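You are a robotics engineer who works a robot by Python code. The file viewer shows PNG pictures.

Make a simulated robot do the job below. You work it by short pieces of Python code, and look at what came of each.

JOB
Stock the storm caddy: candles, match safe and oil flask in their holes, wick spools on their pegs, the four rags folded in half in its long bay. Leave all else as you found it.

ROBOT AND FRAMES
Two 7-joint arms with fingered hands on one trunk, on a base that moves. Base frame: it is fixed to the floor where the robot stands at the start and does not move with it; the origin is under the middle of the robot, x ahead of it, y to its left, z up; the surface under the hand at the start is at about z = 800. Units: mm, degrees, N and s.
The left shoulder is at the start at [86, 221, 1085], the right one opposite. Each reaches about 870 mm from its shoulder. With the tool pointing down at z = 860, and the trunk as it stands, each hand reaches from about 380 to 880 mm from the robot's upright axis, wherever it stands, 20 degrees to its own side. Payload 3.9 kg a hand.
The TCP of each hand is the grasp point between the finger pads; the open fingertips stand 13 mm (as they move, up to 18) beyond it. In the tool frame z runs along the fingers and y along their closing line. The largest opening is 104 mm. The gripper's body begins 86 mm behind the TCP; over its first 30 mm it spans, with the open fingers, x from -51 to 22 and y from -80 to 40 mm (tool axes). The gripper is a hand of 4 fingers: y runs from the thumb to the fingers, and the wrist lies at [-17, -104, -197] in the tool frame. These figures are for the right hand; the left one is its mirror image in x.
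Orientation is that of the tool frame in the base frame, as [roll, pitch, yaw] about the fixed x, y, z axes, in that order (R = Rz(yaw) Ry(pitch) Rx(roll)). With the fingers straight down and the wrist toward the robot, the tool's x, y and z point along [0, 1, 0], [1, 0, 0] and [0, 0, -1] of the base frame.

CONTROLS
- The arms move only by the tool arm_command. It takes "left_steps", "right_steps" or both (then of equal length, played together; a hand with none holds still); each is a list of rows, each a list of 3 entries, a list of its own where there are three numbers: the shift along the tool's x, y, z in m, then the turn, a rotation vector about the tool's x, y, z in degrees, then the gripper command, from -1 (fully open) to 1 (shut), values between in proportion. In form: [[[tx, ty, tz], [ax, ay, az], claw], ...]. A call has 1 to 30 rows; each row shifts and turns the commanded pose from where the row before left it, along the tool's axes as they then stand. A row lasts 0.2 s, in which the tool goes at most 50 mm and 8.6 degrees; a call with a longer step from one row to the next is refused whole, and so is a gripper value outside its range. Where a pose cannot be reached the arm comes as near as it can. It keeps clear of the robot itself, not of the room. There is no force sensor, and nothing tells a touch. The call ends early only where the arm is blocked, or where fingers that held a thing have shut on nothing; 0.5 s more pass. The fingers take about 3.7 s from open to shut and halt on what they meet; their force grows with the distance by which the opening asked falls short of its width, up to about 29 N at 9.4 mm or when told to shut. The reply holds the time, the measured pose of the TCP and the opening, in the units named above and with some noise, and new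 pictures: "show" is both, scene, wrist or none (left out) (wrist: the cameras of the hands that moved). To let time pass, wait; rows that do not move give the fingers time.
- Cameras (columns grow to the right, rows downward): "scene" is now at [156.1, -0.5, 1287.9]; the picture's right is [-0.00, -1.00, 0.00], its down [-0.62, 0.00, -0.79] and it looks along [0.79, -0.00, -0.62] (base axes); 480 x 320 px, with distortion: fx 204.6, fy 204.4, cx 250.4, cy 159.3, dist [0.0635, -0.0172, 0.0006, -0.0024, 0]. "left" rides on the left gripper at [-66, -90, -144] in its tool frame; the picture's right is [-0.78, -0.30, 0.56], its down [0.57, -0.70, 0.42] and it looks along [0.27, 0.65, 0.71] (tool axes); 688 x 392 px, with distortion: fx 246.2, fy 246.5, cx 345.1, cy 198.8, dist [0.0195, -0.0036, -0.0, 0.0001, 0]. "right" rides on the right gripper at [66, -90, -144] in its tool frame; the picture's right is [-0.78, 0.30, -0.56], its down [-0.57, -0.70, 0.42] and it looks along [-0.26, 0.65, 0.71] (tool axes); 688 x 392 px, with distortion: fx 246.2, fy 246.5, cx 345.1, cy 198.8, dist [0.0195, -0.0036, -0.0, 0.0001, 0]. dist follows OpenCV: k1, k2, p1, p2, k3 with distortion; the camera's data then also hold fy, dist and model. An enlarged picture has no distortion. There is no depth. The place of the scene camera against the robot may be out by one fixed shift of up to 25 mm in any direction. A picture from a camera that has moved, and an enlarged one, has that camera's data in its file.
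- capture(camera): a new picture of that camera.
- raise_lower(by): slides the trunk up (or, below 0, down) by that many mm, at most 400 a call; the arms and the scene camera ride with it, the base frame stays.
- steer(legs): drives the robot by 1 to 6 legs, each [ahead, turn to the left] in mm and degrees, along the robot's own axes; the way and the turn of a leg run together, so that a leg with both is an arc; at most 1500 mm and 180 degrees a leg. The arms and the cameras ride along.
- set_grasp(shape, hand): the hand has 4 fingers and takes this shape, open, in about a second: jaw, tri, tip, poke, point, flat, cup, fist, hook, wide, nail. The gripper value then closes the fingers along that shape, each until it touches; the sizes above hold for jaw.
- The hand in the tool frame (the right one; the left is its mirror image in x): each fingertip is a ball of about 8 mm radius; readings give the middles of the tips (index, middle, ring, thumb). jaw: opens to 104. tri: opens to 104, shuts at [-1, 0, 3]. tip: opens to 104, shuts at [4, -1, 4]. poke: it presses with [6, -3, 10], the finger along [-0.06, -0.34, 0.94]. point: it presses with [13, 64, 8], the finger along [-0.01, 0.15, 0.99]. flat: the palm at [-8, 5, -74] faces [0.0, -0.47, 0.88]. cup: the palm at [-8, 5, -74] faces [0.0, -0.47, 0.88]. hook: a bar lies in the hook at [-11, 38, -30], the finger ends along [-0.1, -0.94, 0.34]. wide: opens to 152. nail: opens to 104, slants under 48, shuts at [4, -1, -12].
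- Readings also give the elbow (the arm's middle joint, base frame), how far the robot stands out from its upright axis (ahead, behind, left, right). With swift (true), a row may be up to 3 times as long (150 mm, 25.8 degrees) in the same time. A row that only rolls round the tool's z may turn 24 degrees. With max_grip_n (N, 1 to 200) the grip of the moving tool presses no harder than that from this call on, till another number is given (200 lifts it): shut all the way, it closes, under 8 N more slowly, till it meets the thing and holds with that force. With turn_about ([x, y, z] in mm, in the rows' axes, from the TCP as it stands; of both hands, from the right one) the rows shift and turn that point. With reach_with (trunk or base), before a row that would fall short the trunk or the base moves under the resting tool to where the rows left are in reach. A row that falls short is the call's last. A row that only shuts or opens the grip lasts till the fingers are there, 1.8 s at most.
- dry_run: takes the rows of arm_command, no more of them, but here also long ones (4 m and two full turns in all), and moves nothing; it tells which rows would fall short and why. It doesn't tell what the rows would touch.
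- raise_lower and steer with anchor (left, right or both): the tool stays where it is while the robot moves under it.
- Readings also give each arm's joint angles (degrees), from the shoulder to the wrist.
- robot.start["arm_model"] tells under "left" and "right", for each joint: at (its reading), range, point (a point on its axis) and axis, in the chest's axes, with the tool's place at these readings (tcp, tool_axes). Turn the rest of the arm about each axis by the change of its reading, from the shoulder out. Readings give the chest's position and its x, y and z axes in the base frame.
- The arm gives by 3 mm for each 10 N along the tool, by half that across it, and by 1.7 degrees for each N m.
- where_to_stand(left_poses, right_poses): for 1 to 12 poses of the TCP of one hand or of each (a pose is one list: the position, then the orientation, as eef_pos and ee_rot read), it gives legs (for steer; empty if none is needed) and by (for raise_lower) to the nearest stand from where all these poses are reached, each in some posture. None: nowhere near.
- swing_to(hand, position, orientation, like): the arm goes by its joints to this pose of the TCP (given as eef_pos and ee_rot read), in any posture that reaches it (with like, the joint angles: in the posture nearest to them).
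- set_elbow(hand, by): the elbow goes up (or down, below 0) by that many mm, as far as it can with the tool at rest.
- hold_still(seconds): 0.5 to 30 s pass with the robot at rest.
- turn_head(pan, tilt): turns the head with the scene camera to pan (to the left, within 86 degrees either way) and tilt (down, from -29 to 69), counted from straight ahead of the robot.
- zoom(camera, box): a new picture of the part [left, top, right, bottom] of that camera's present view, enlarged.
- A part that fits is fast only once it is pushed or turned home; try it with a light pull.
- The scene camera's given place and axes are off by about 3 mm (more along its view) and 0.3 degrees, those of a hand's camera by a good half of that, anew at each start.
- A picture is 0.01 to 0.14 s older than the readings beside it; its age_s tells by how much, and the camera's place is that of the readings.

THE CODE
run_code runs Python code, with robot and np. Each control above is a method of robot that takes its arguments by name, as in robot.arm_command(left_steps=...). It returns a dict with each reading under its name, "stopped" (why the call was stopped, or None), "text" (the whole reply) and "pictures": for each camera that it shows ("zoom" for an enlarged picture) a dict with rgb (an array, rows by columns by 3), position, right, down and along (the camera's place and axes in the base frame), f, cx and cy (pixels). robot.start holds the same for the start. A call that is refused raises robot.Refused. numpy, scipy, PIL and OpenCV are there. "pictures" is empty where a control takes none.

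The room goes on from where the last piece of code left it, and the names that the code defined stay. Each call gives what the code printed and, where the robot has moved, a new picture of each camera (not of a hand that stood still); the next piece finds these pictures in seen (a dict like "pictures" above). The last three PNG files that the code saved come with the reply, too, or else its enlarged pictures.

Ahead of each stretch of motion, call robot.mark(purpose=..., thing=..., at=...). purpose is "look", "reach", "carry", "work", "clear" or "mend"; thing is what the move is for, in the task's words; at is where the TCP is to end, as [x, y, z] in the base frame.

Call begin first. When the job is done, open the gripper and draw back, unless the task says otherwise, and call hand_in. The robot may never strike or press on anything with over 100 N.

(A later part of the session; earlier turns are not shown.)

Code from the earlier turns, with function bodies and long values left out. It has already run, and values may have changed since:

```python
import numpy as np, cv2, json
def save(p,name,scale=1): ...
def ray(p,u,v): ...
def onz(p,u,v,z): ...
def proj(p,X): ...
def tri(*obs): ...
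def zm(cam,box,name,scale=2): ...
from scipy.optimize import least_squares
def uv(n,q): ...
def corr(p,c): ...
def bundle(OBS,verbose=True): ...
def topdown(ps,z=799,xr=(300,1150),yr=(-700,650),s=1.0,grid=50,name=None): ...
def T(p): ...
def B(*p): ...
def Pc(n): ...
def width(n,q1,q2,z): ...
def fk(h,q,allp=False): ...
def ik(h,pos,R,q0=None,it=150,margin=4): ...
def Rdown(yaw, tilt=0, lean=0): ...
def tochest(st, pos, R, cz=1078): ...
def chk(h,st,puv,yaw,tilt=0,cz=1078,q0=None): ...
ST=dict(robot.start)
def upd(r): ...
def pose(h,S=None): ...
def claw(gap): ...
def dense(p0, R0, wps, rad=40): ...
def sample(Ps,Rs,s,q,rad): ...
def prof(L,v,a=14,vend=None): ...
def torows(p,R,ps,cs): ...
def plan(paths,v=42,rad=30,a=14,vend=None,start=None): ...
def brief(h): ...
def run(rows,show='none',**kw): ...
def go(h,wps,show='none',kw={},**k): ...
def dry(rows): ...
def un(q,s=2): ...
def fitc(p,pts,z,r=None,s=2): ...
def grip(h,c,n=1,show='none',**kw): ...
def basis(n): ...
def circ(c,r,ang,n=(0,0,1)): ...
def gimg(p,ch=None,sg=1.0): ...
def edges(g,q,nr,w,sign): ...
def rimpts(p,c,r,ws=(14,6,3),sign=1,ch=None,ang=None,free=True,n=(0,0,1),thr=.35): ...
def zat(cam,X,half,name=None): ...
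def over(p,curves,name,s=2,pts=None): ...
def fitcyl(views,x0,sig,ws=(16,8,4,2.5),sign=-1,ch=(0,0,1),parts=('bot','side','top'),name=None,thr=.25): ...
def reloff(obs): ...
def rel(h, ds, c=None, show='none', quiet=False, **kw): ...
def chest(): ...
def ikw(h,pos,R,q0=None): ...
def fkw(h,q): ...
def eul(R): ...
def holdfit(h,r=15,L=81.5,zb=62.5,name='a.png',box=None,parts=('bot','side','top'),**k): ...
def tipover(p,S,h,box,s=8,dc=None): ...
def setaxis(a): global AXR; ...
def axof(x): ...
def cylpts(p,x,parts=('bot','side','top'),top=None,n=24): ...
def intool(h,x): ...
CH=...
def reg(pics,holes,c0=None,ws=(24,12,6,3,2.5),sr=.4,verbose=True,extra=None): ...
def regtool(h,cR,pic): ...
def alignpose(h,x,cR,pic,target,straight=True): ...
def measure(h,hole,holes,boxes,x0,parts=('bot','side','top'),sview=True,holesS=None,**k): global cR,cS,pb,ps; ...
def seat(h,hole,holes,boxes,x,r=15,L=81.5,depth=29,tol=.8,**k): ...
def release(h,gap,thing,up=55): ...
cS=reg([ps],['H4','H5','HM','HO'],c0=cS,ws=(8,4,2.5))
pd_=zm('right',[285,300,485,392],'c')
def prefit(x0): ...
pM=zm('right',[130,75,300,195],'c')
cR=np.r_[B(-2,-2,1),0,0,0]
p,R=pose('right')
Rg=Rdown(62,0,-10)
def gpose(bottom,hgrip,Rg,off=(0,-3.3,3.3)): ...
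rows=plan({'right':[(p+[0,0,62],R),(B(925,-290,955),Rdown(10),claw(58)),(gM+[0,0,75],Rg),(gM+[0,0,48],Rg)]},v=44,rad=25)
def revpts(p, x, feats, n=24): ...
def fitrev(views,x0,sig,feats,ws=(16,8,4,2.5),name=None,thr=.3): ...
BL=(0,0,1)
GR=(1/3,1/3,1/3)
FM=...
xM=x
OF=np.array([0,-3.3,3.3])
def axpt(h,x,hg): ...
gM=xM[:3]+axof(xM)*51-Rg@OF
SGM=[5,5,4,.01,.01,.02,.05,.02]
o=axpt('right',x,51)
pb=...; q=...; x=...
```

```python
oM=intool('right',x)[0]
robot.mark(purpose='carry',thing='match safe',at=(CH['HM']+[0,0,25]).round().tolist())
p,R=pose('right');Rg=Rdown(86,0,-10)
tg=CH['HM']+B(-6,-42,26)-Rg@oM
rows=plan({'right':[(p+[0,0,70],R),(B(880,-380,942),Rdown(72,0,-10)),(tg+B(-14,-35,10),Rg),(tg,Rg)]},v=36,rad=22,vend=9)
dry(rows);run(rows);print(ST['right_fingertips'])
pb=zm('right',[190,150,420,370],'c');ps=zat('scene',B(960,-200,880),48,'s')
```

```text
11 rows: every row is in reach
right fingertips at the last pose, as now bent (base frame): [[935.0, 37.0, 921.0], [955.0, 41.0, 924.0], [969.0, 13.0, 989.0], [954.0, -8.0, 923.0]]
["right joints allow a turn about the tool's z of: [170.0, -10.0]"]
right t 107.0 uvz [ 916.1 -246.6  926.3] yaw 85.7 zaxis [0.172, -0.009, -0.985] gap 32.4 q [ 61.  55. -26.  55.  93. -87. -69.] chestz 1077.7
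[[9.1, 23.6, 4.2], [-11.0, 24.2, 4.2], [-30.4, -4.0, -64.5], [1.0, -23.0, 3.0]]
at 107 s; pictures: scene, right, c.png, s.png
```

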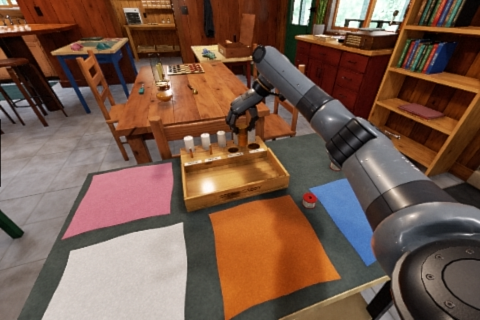

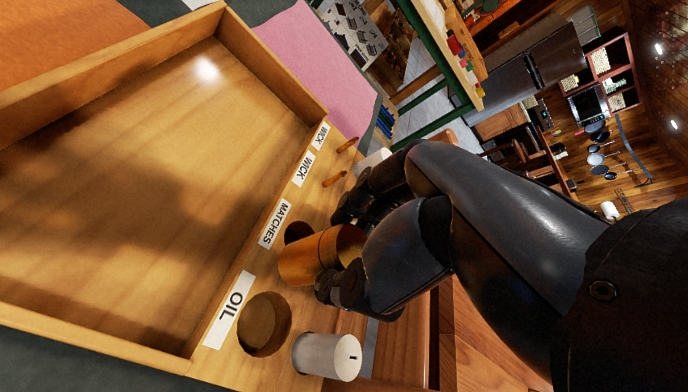

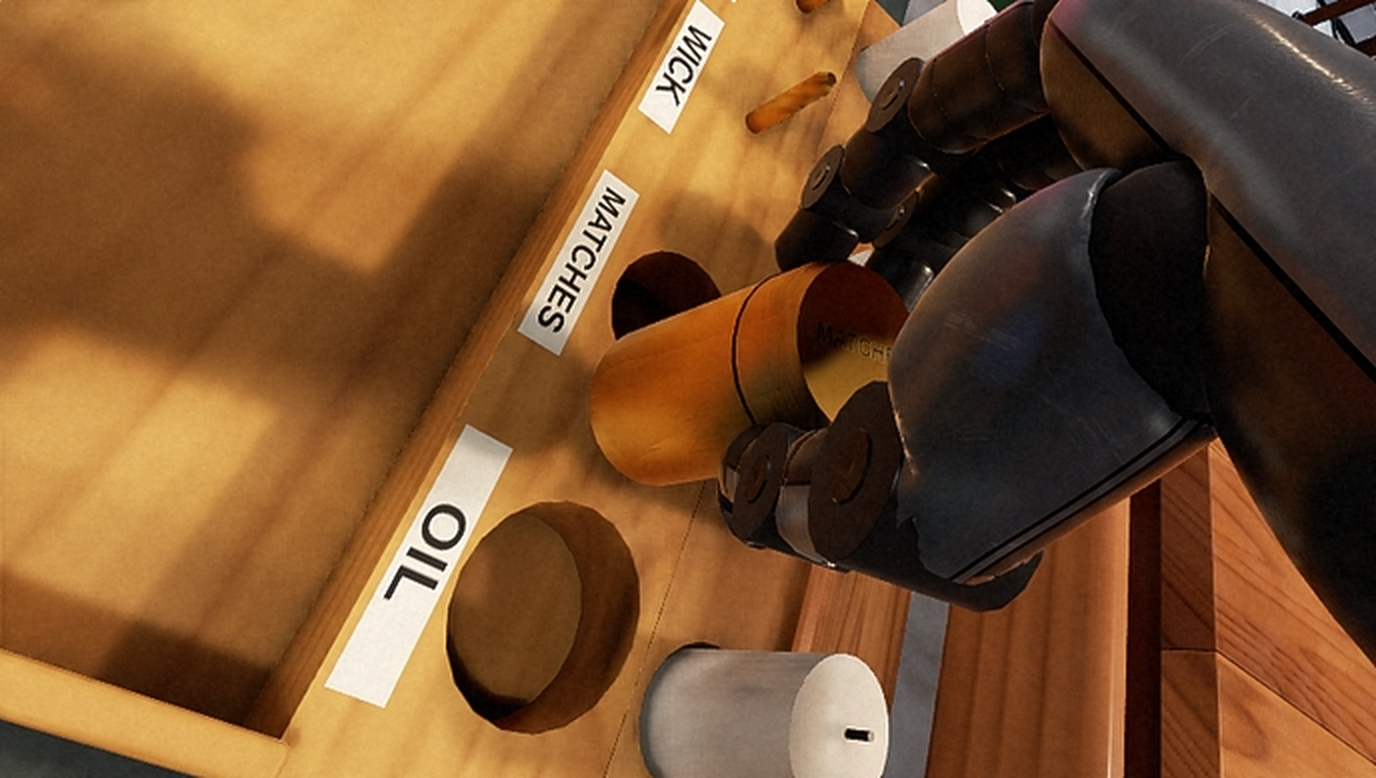

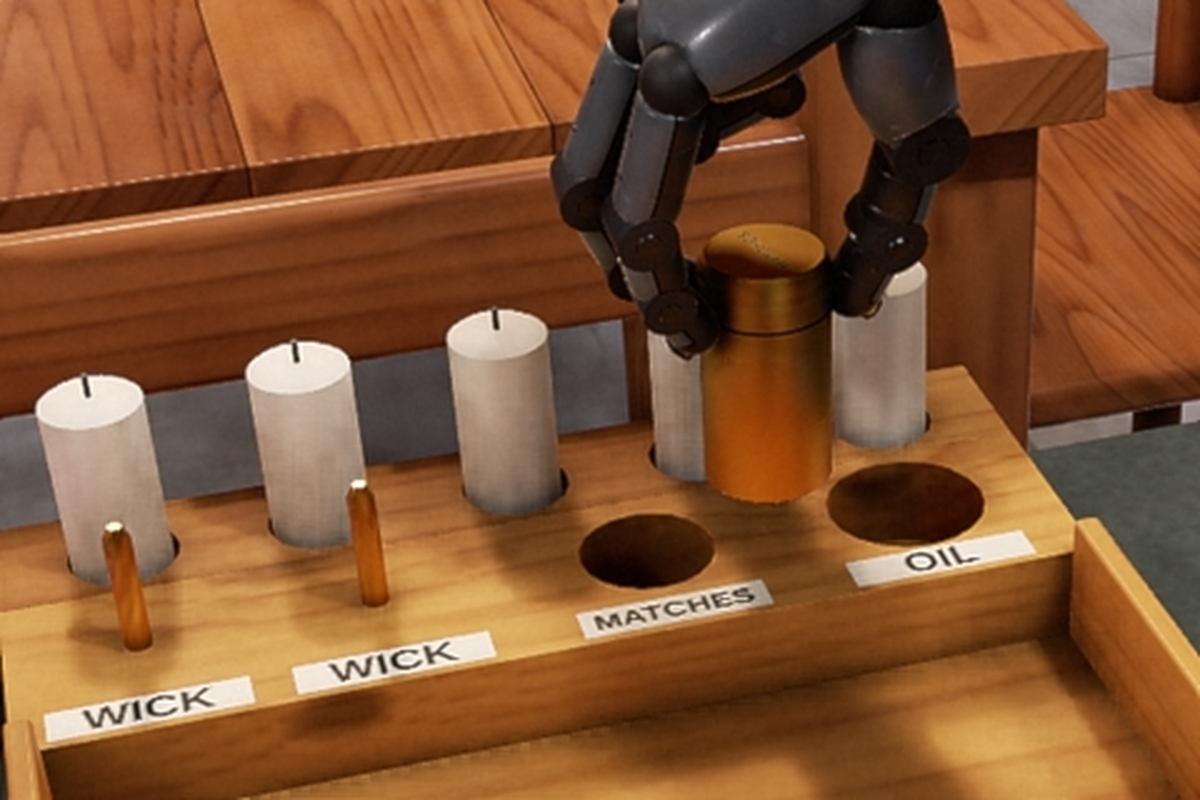

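```python
FM2=[('near',lambda x:x[5],lambda x:0,(0,.3,.7),0),('side',lambda x:x[5],lambda x:(2,50),(0,.3,.7),0),('all',lambda x:x[7],lambda x:x[6],GR,0)]
def measure2(h,hole,holes,boxes,x0,sig,feats,sview=True,holesS=('HM','HO'),featsS=None,ws=(10,5,3),sc=(960,-200,880)):
    global cS,cR,pb,ps
    pics=[robot.zoom(camera=h,box=b)['pictures']['zoom'] for b in boxes];pb=pics[0]
    cR=reg(pics,holes,c0=cR,ws=(16,8,4,2.5));vs=[corr(pb,cR)]
    x0=x0(cR) if callable(x0) else x0
    x,q=fitrev(vs,x0,sig,feats,ws=ws,name='a.png');print('hand ',T(x[:3]-CH[hole]),T(axof(x))*100,q)
    if sview:
        ps=zat('scene',B(*sc),48);cS=reg([ps],list(holesS),c0=cS,ws=(8,4,2.5));vs.append(corr(ps,cS))
        x,q=fitrev(vs,x,sig,[feats,featsS or feats],ws=(6,4,2),name='a.png,b.png');print('both ',T(x[:3]-CH[hole]),T(axof(x))*100,q)
    return x
cR=np.r_[B(-1,2,0),0,0,0];SGH=[5,5,4,.05,.05,.02,.05,.02]
def guess(o,shape): return lambda c:np.r_[pose('right')[0]+pose('right')[1]@o+c[:3],0,0,shape]
bx=[[220,190,400,360]]
x=measure2('right','HM',['HM','HO'],bx,guess(oM,xM[5:]),SGH,FM2)
```

```text
reg [-2.1  2.5  1.3] [0.44, 0.12, 0.18] 106 107 0.23
hand  [ -9.1 -38.   30.4] [ -1.5  -2.  100. ] (59, 67, 0.06)
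reg [-1.3 -6.4 -5.5] [0.26, -0.18, 0.01] 133 133 0.02
both  [ -7.8 -36.4  26.7] [ -0.1  -1.1 100. ] (147, 154, 0.26)
at 107 s; pictures: a.png, b.png
```

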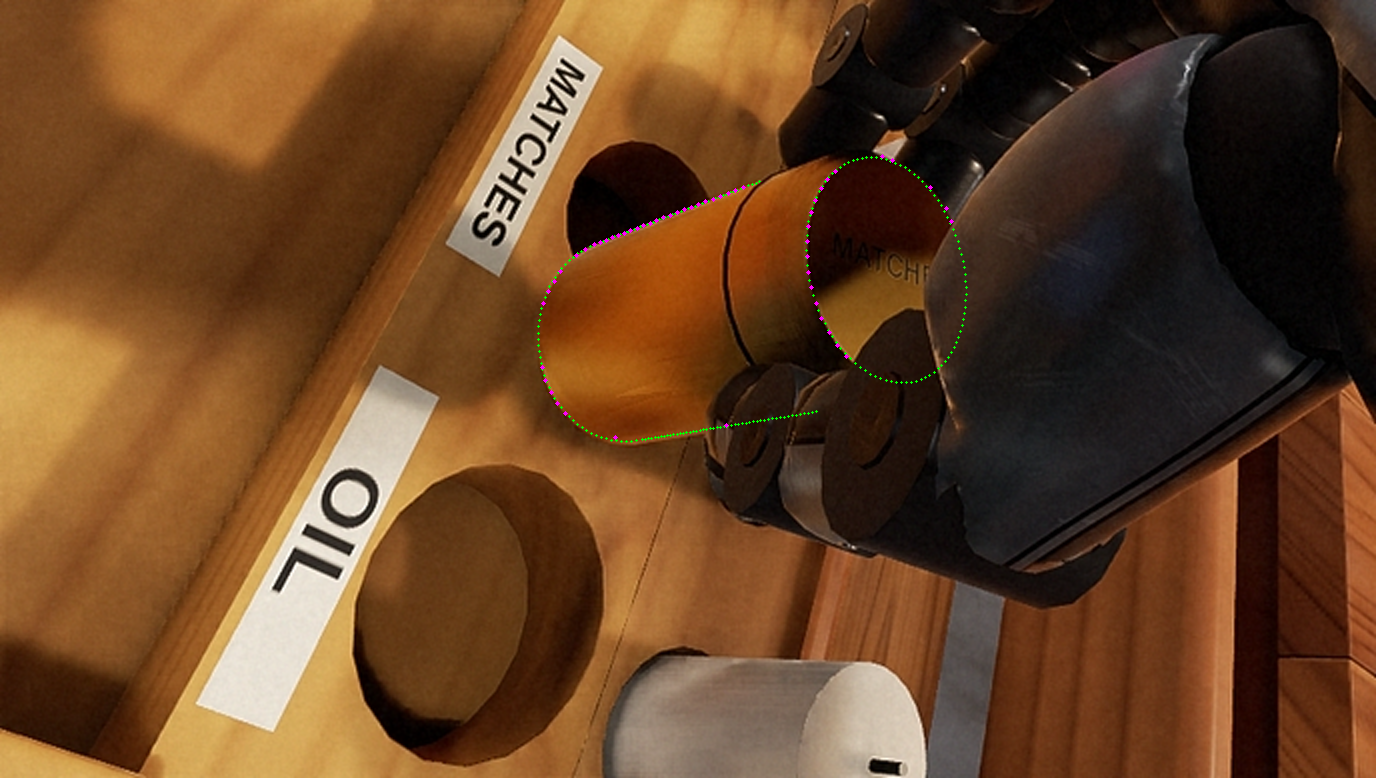

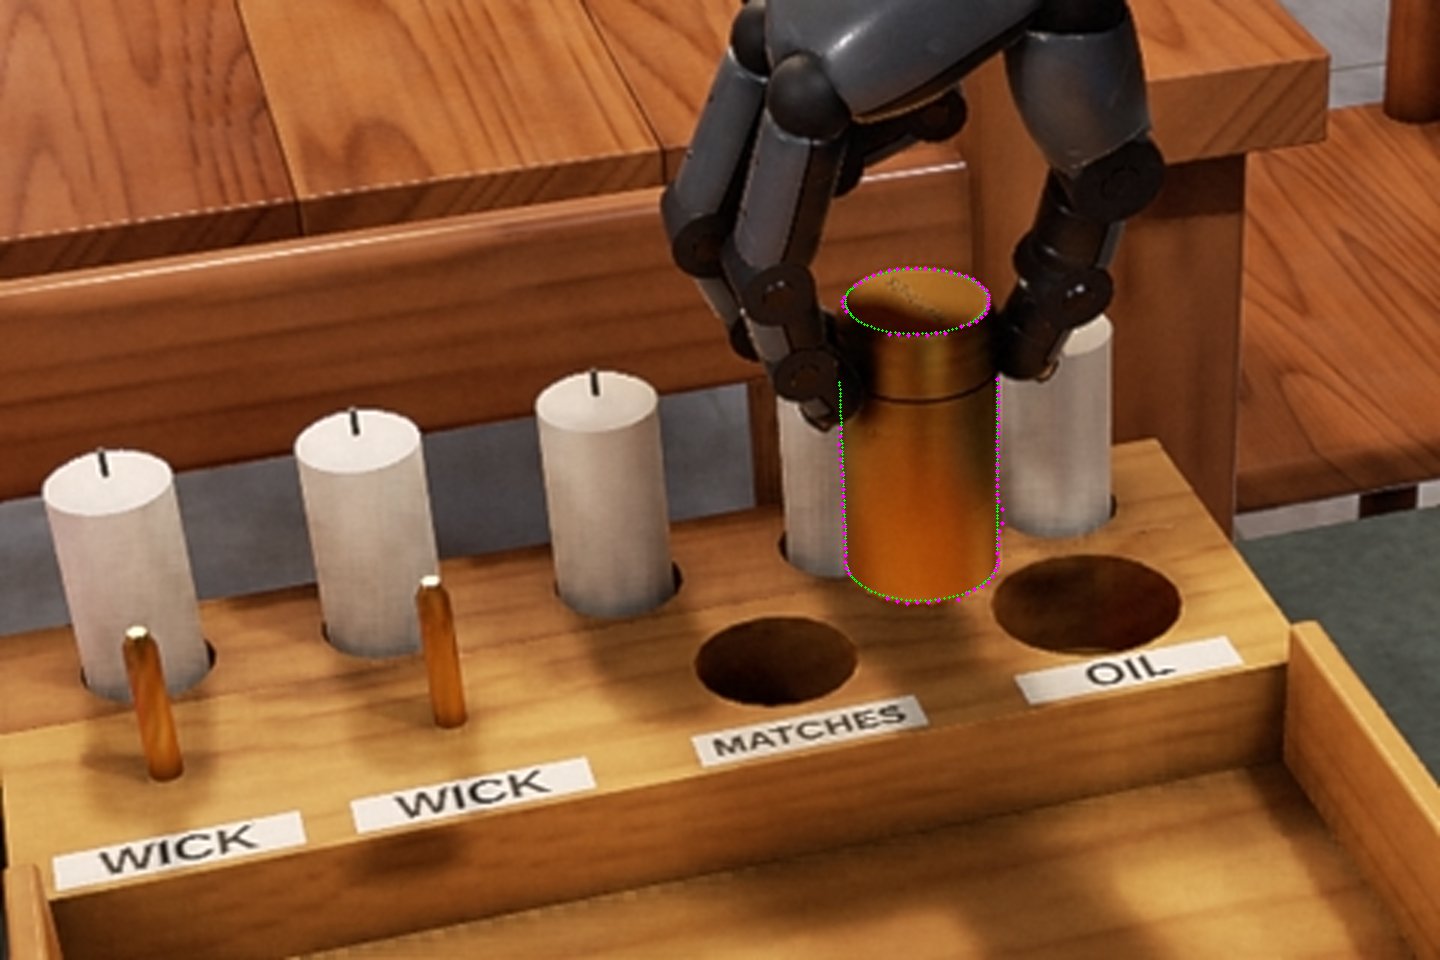

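```python
pt,Rt=alignpose('right',x,cR,pb,CH['HM']+[0,0,3.5])
go('right',[(pt+[0,0,12],Rt),(pt,Rt)],v=16,a=9,rad=10,vend=6)
x=measure2('right','HM',['HM','HO'],[[200,190,400,392]],np.r_[CH['HM']+[0,0,3.5],0,0,xM[5:]],SGH,FM2,ws=(6,4,3))
d=T(x[:3]-CH['HM'])
def push(h,d,depth=29.5):
    rest=d[2]+depth
    rel(h,[(-d[0],-d[1],-.5),(0,0,-2.5),(0,0,-5)]+[(0,0,-(rest-11)/3)]*3+[(0,0,-3)]);print(ST[h+'_fingertips'])
```

```text
["right joints allow a turn about the tool's z of: [190.0, -10.0]"]
right t 108.3 uvz [ 924.3 -210.2  902.7] yaw 85.9 zaxis [0.174, -0.023, -0.984] gap 32.6 q [ 62.  51. -28.  54.  90. -84. -68.] chestz 1077.7
reg [-2.3  4.1  2.2] [0.02, 0.16, -0.08] 76 78 0.23
hand  [ 0.  -2.   4.9] [ -1.    1.2 100. ] (65, 71, 0.24)
reg [-0.2 -4.4 -5.1] [0.27, -0.15, -0.19] 107 107 0.01
both  [ 0.7 -1.3  3.1] [ -0.3   1.6 100. ] (143, 160, 0.31)
at 108 s; pictures: scene, right, a.png, b.png
```

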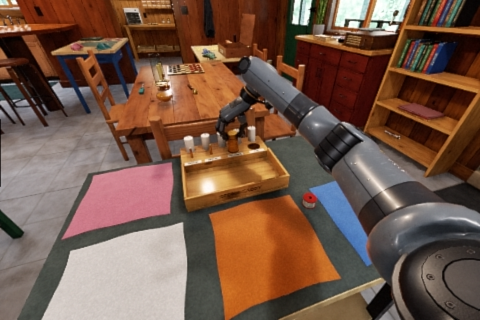

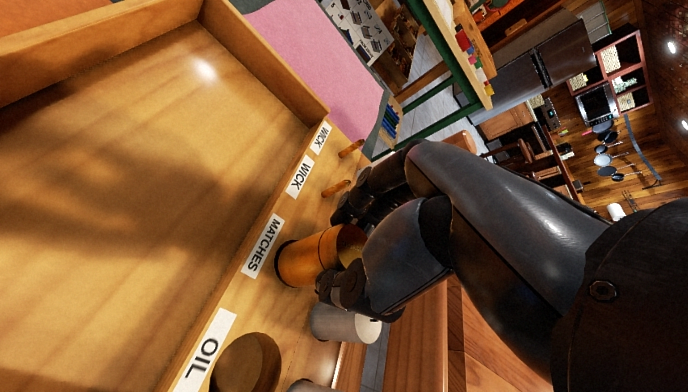

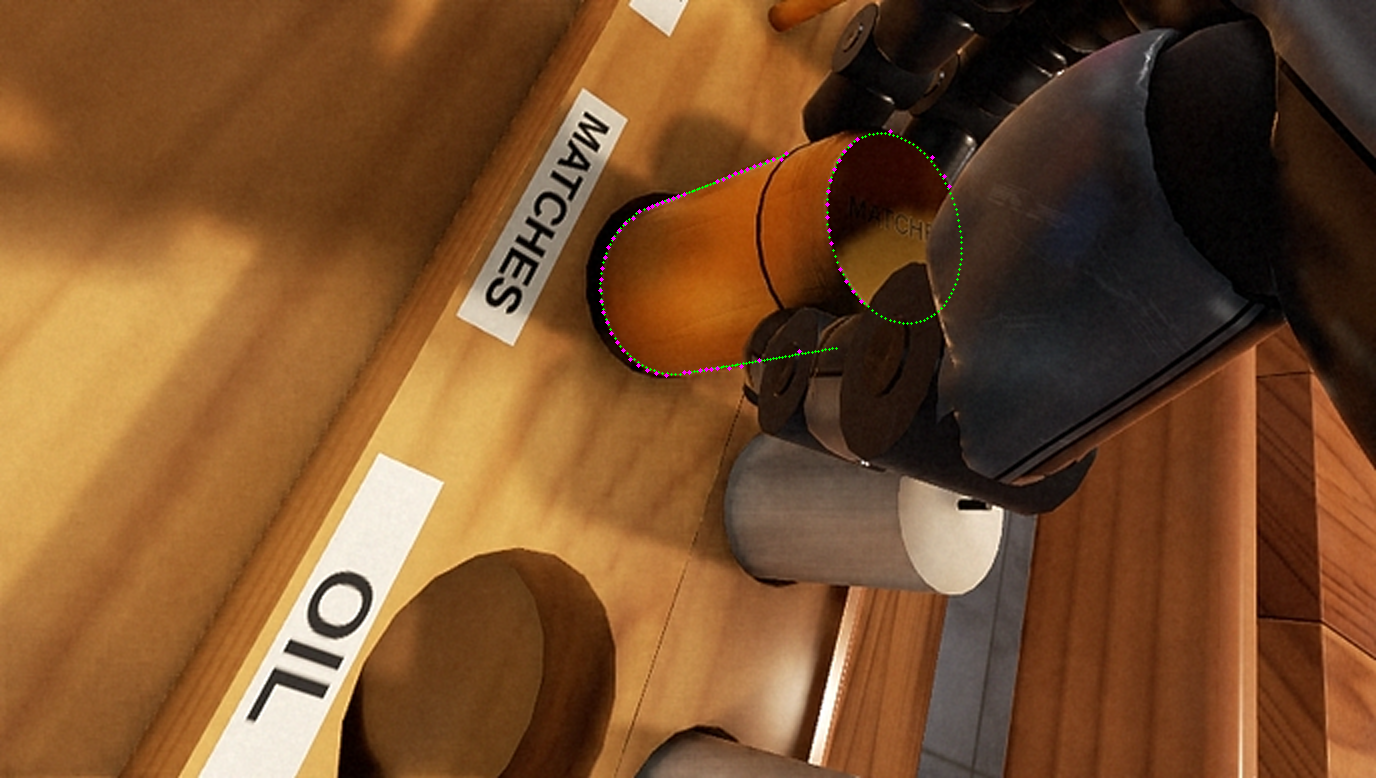

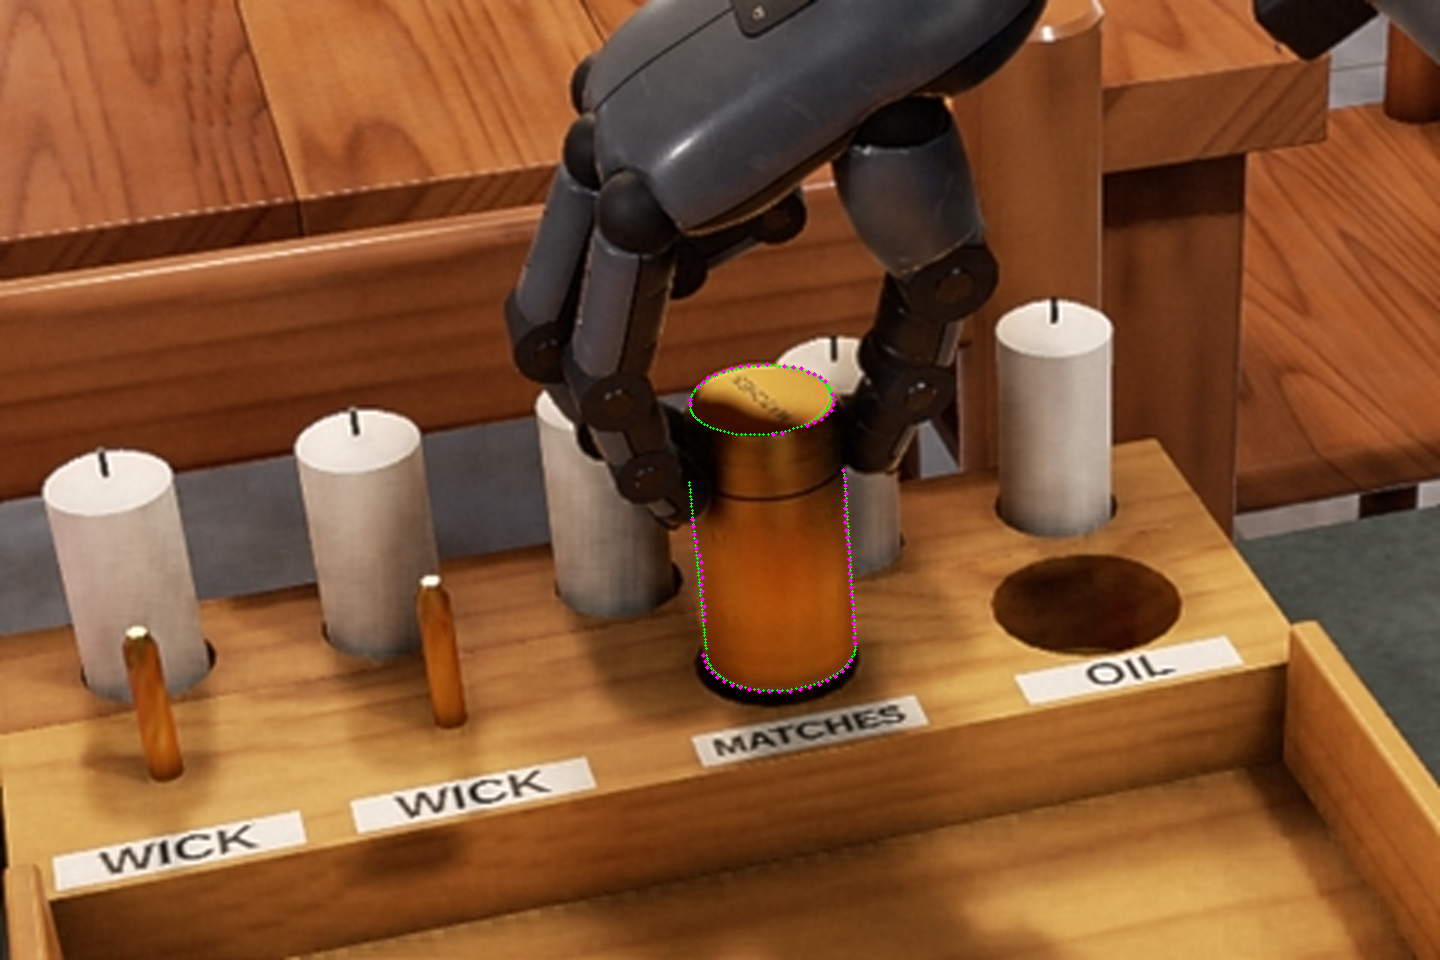

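```python
push('right',np.array([.7,-1.1,3.1]))
pb=zm('right',[200,190,400,392],'a');ps=zat('scene',B(960,-200,880),48,'s')
```

```text
["right joints allow a turn about the tool's z of: [190.0, -10.0]"]
right t 109.9 uvz [ 923.6 -208.3  870.7] yaw 86.0 zaxis [0.176, -0.022, -0.984] gap 32.6 q [ 59.  50. -28.  55.  90. -81. -69.] chestz 1077.7
[[9.1, 23.6, 4.2], [-11.1, 23.8, 3.0], [-30.0, -4.2, -65.4], [0.5, -23.7, 1.8]]
at 110 s; pictures: scene, right, a.png, s.png
```

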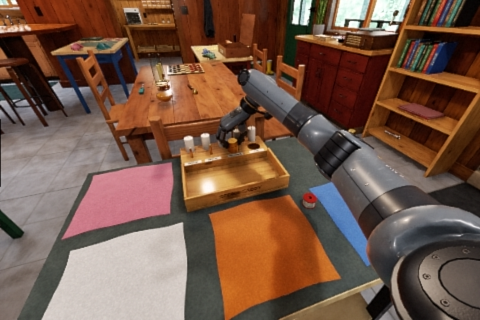

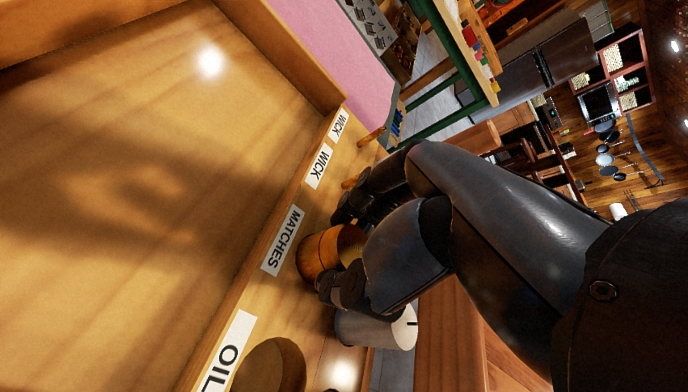

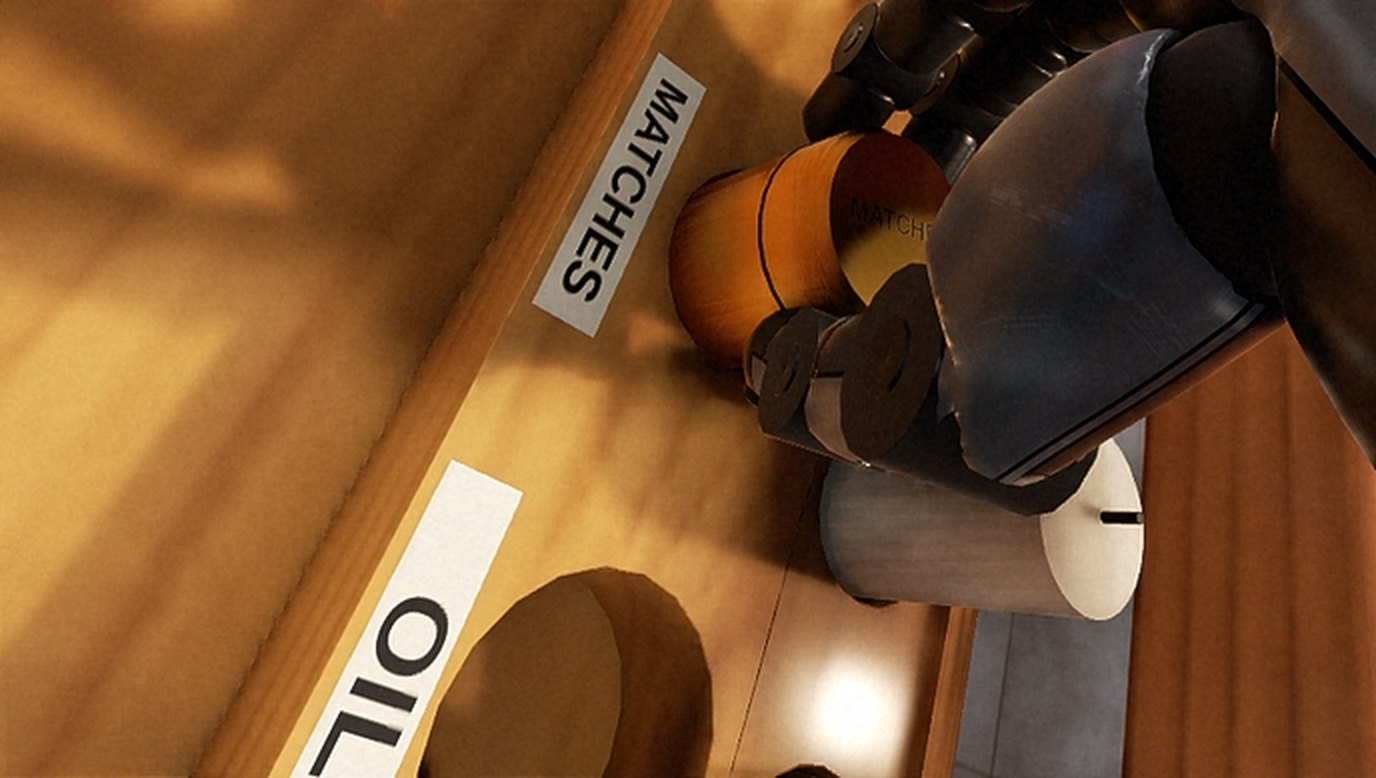

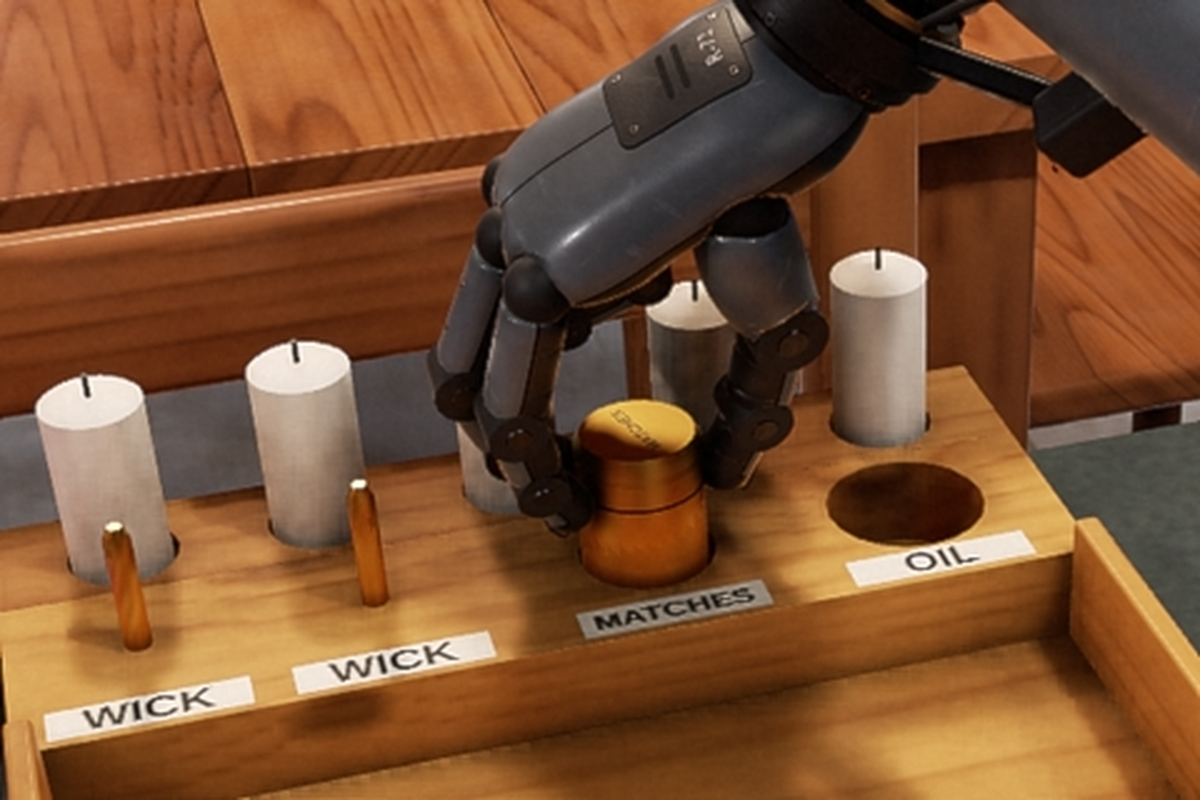

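```python
GN=(-1,1.2,-.2)
FF=[('near',lambda x:x[5],lambda x:0,GN,-1),('side',lambda x:x[5],lambda x:(3,78),GN,-1),('all',lambda x:x[7],lambda x:x[6],GR,0)]
top=onz(pd_,*un((1183,540)),921);print(T(top))
xF,q=fitrev([pd_],np.r_[top[:2],804.7,0,0,22.6,116.5,10.3],[5,5,.3,.005,.005,1,4,1],FF,ws=(14,8,4,2.5),name='c.png');print(T(xF[:3]),np.round(xF[3:],3).tolist(),q)
Rg=Rdown(45,0,-10);gF=gpose(B(797,-618,805),72,Rg)
print(ikw('right',gF,Rg),ikw('right',CH['HO']+[0,0,46],Rdown(80,0,-10)),ikw('right',CH['HO']+[0,0,110],Rdown(80,0,-10)))
release('right',50,'match safe')
p,R=pose('right')
robot.mark(purpose='reach',thing='oil flask',at=gF.round().tolist())
rows=plan({'right':[(p+B(-4,0,58),R),(B(880,-330,965),Rdown(75,0,-10),claw(64)),(gF+B(12,40,92),Rg),(gF+[0,0,72],Rg)]},v=44,rad=25)
dry(rows);run(rows)
pb=zm('right',[190,170,410,330],'b')
```

```text
[ 811.7 -615.4  921. ]
[ 811.3 -614.5  804.7] [0.005, 0.005, 21.122, 117.216, 9.754] (83, 86, 0.2)
(array([ 18.5,  82.9,  -1.4,  53.7, 104.3, -74.3, -66.8]), np.float64(0.021066297645621665)) (array([ 57.3,  56.5, -24.3,  52.4,  91.6, -83.3, -70.2]), np.float64(0.013330433907069218)) (array([ 64. ,  57.9, -24.3,  50.8,  91.4, -88.7, -67.7]), np.float64(0.04651859761554301))
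["right joints allow a turn about the tool's z of: [190.0, -10.0]"]
right t 111.3 uvz [ 923.4 -208.3  870.3] yaw 86.0 zaxis [0.174, -0.022, -0.984] gap 49.2 q [ 59.  50. -28.  55.  90. -81. -69.] chestz 1077.7
14 rows: every row is in reach
right fingertips at the last pose, as now bent (base frame): [[945.0, -338.0, 946.0], [963.0, -348.0, 950.0], [951.0, -387.0, 1011.0], [921.0, -401.0, 949.0]]
["right joints allow a turn about the tool's z of: [160.0, -10.0]"]
right t 114.5 uvz [ 798.2 -615.6  951.5] yaw 45.0 zaxis [0.122, -0.122, -0.985] gap 61.9 q [ 26.  87.  -2.  52. 103. -81. -64.] chestz 1078.5
at 115 s; pictures: scene, right, c.png, b.png
```

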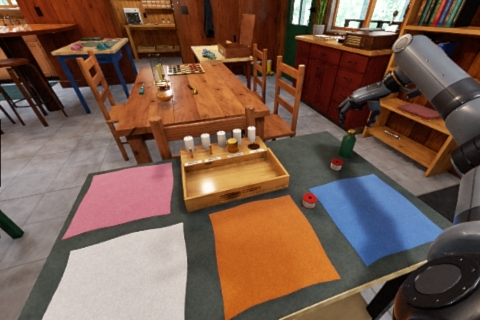

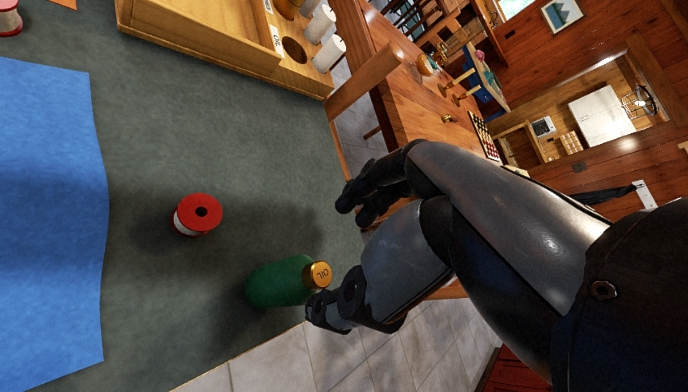

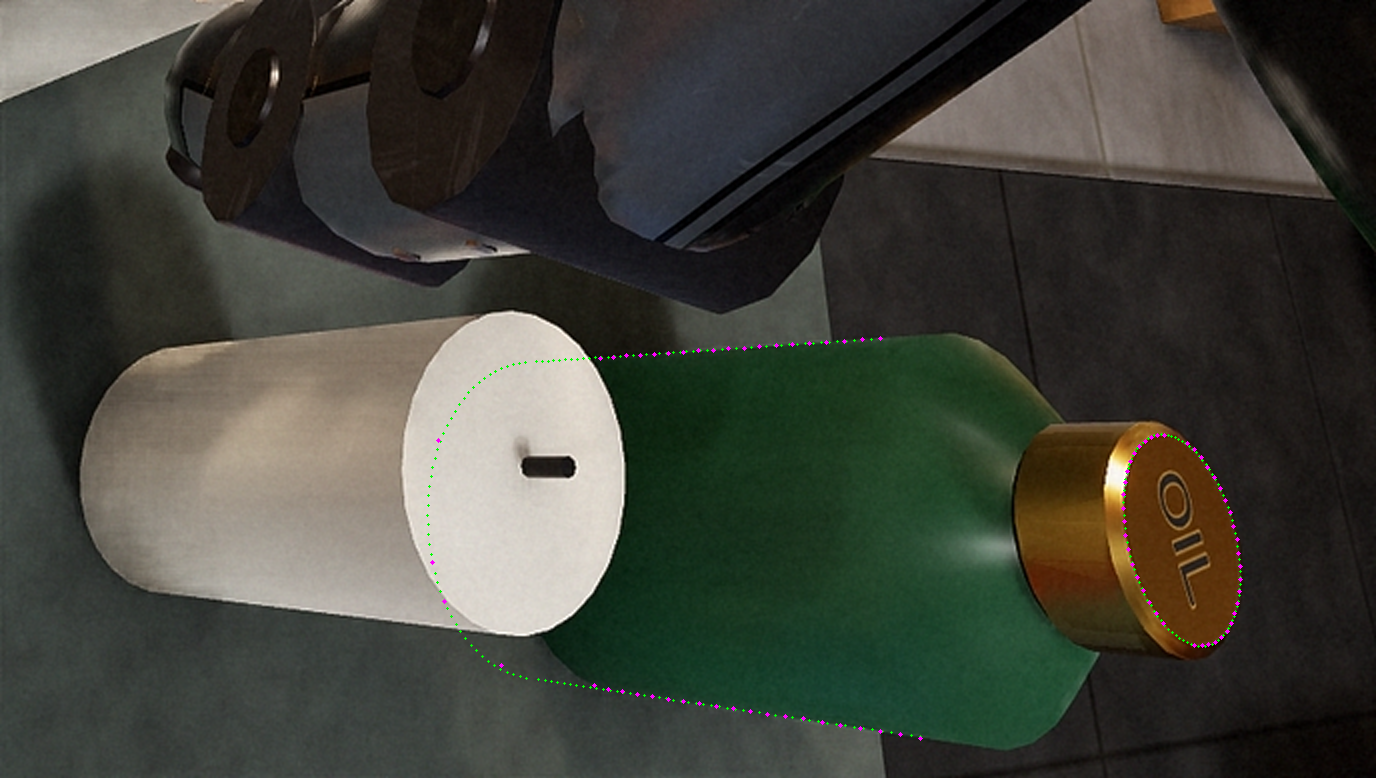

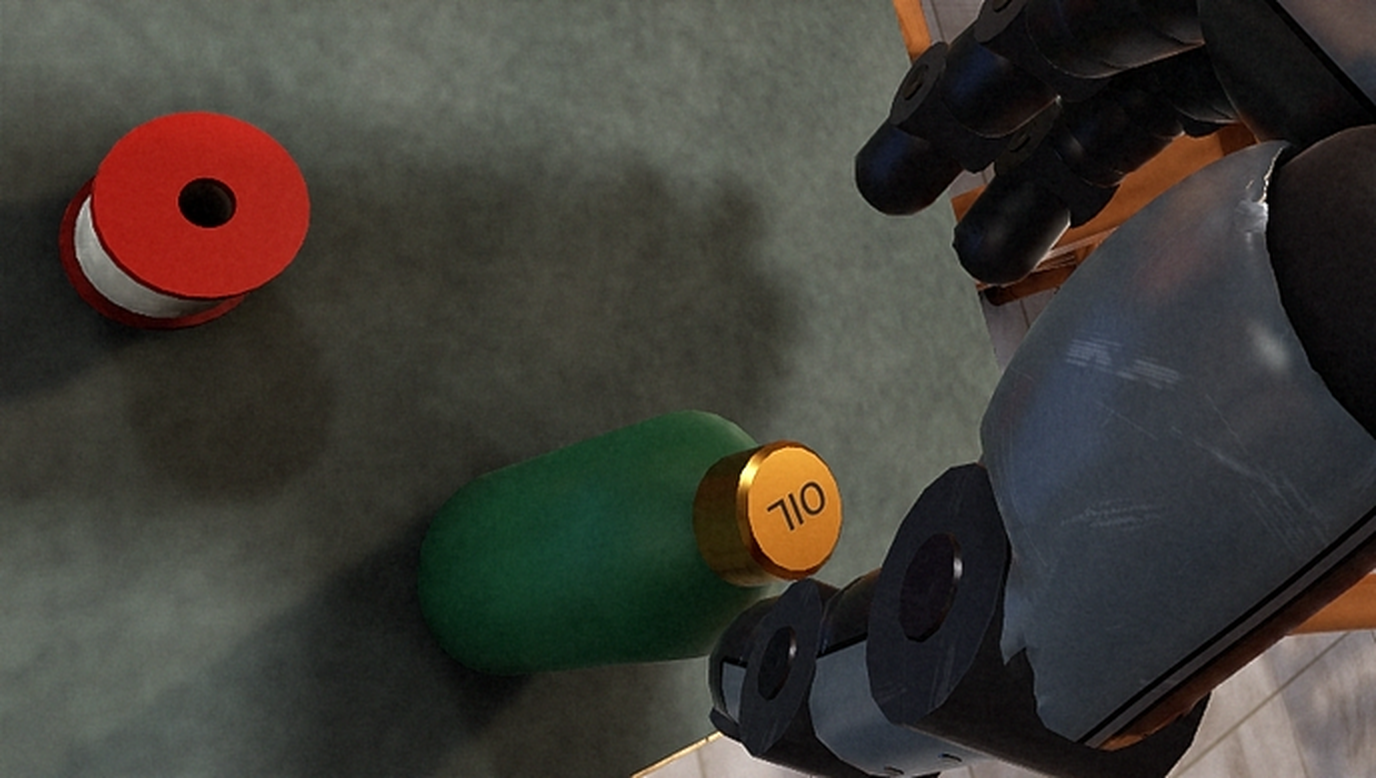

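```python
top=onz(pb,*un((793,508)),915);print(T(top),T(onz(pb,*un((505,578)),805.5)))
xF,q=fitrev([pb],np.r_[B(798,-620,805.5),0,0,22.6,110,10.3],[5,5,.3,.01,.01,1,8,1],FF,ws=(20,10,5,2.5),name='a.png');print(T(xF[:3]),np.round(xF[3:],3).tolist(),q)
RD=(1,-.5,-.5)
FS=[('near',lambda x:x[5],lambda x:0,RD,-1),('far',lambda x:x[5],lambda x:x[6],RD,-1),('near',lambda x:x[5],lambda x:x[6]-x[8],RD,-1),('all',lambda x:x[7],lambda x:x[6],(1,0,0),1)]
top=onz(pb,*un((207,202)),834)
xS2,q=fitrev([pb],np.r_[top[:2],805.5,0,0,19,28,5,2.5],[5,5,.3,.005,.005,1,3,1,.5],FS,ws=(10,5,2.5),name='c.png');print(T(xS2[:3]),np.round(xS2[3:],3).tolist(),q)
```

```text
[ 805.1 -631.7  915. ] [ 806.3 -635.1  805.5]
[ 798.2 -619.5  805.5] [-0.0, 0.005, 24.336, 116.967, 10.139] (20, 31, 0.76)
[ 748.5 -548.1  805.5] [0.001, 0.002, 18.602, 28.788, 4.96, 1.772] (118, 120, 0.08)
at 115 s; pictures: a.png, c.png
```

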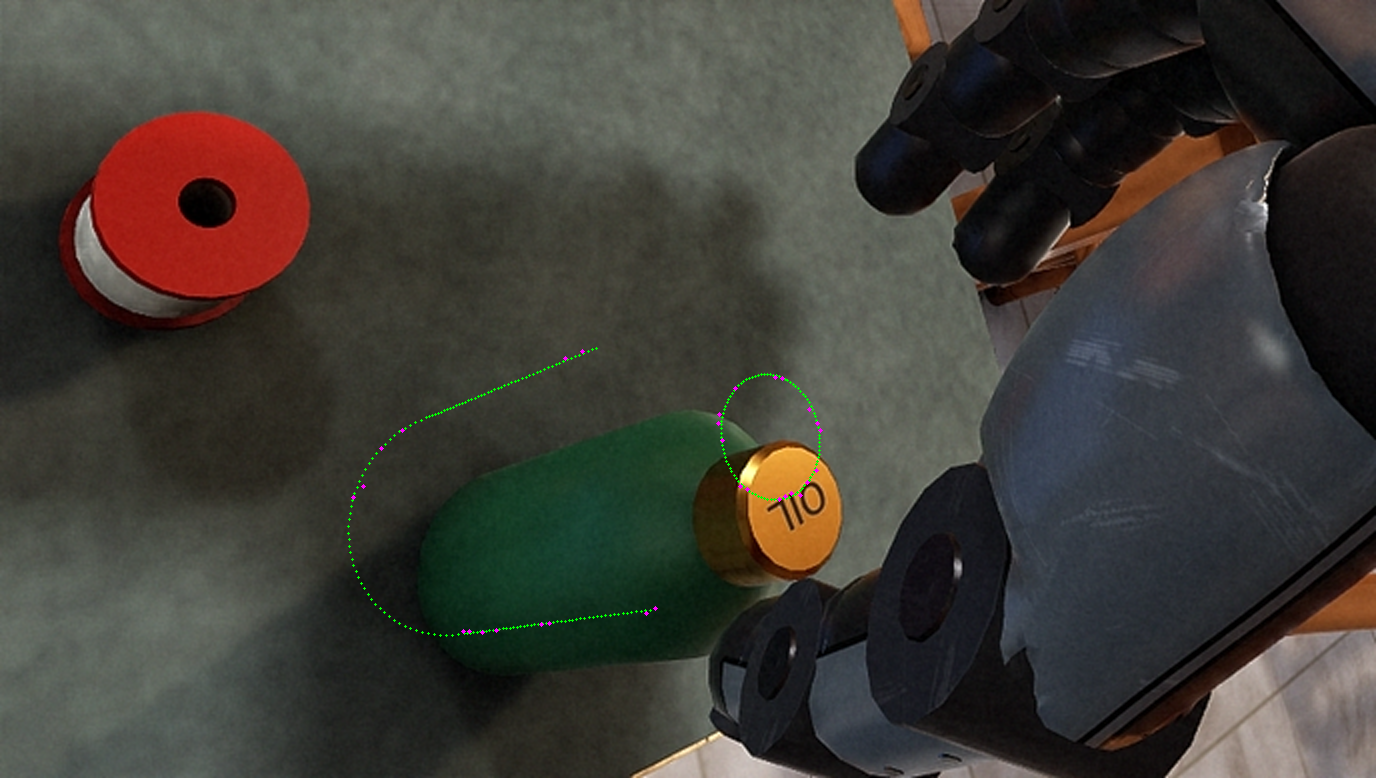

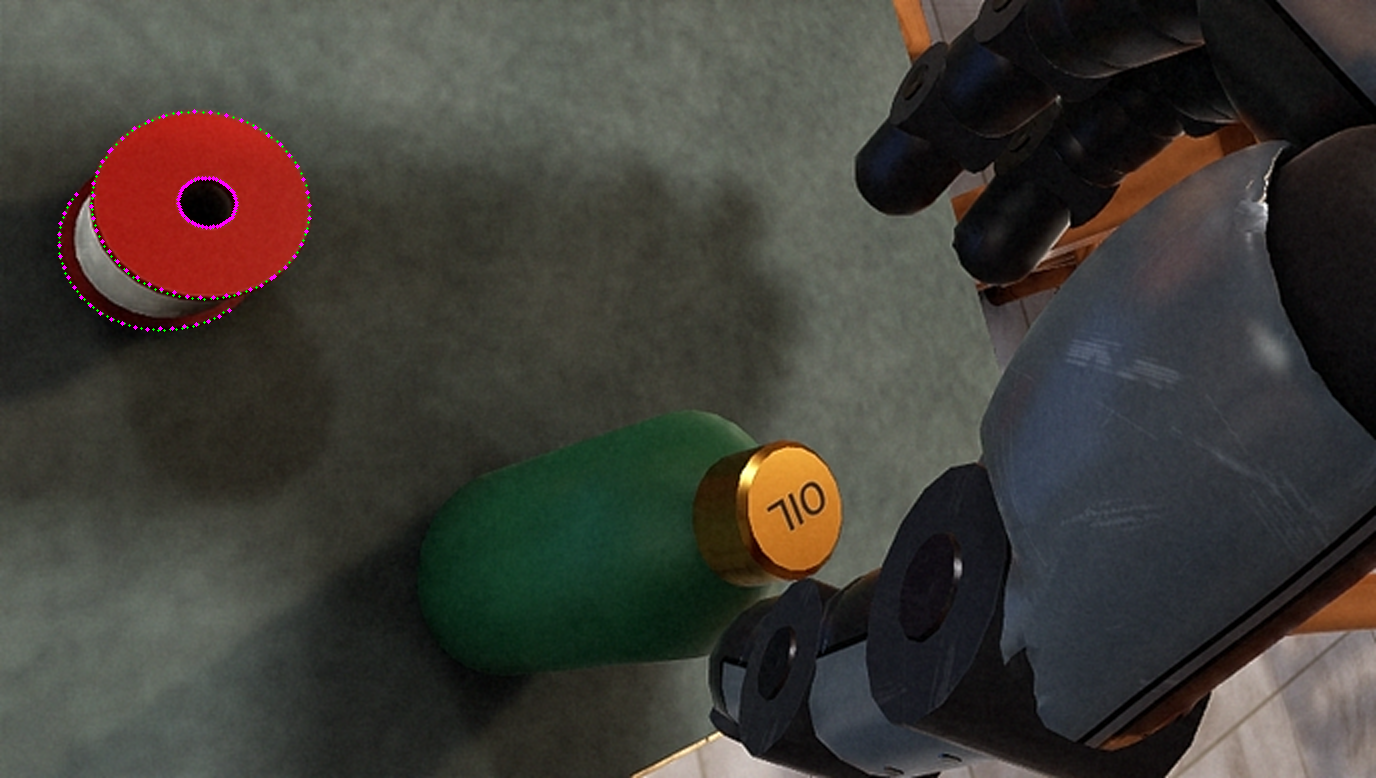

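```python
xF,q=fitrev([pb],np.r_[B(806,-633.5,805.5),0,0,22.6,108,10.3],[5,5,.3,.007,.007,1,8,1],FF,ws=(12,8,5,2.5),name='a.png');print(T(xF[:3]),np.round(xF[3:],3).tolist(),q)
x2,q=fitrev([pd_],np.r_[B(806,-629,804.7),0,0,xF[5:]],[5,5,1,.005,.005,.02,.05,.02],FF,ws=(20,12,8,5,2.5),name='c.png');print(T(x2[:3]),q)
```

```text
[ 809.  -633.6  805.5] [-0.001, 0.013, 22.694, 105.051, 10.36] (110, 110, 0.04)
[ 810.4 -629.2  806.8] (91, 97, 0.21)
at 115 s; pictures: a.png, c.png
```

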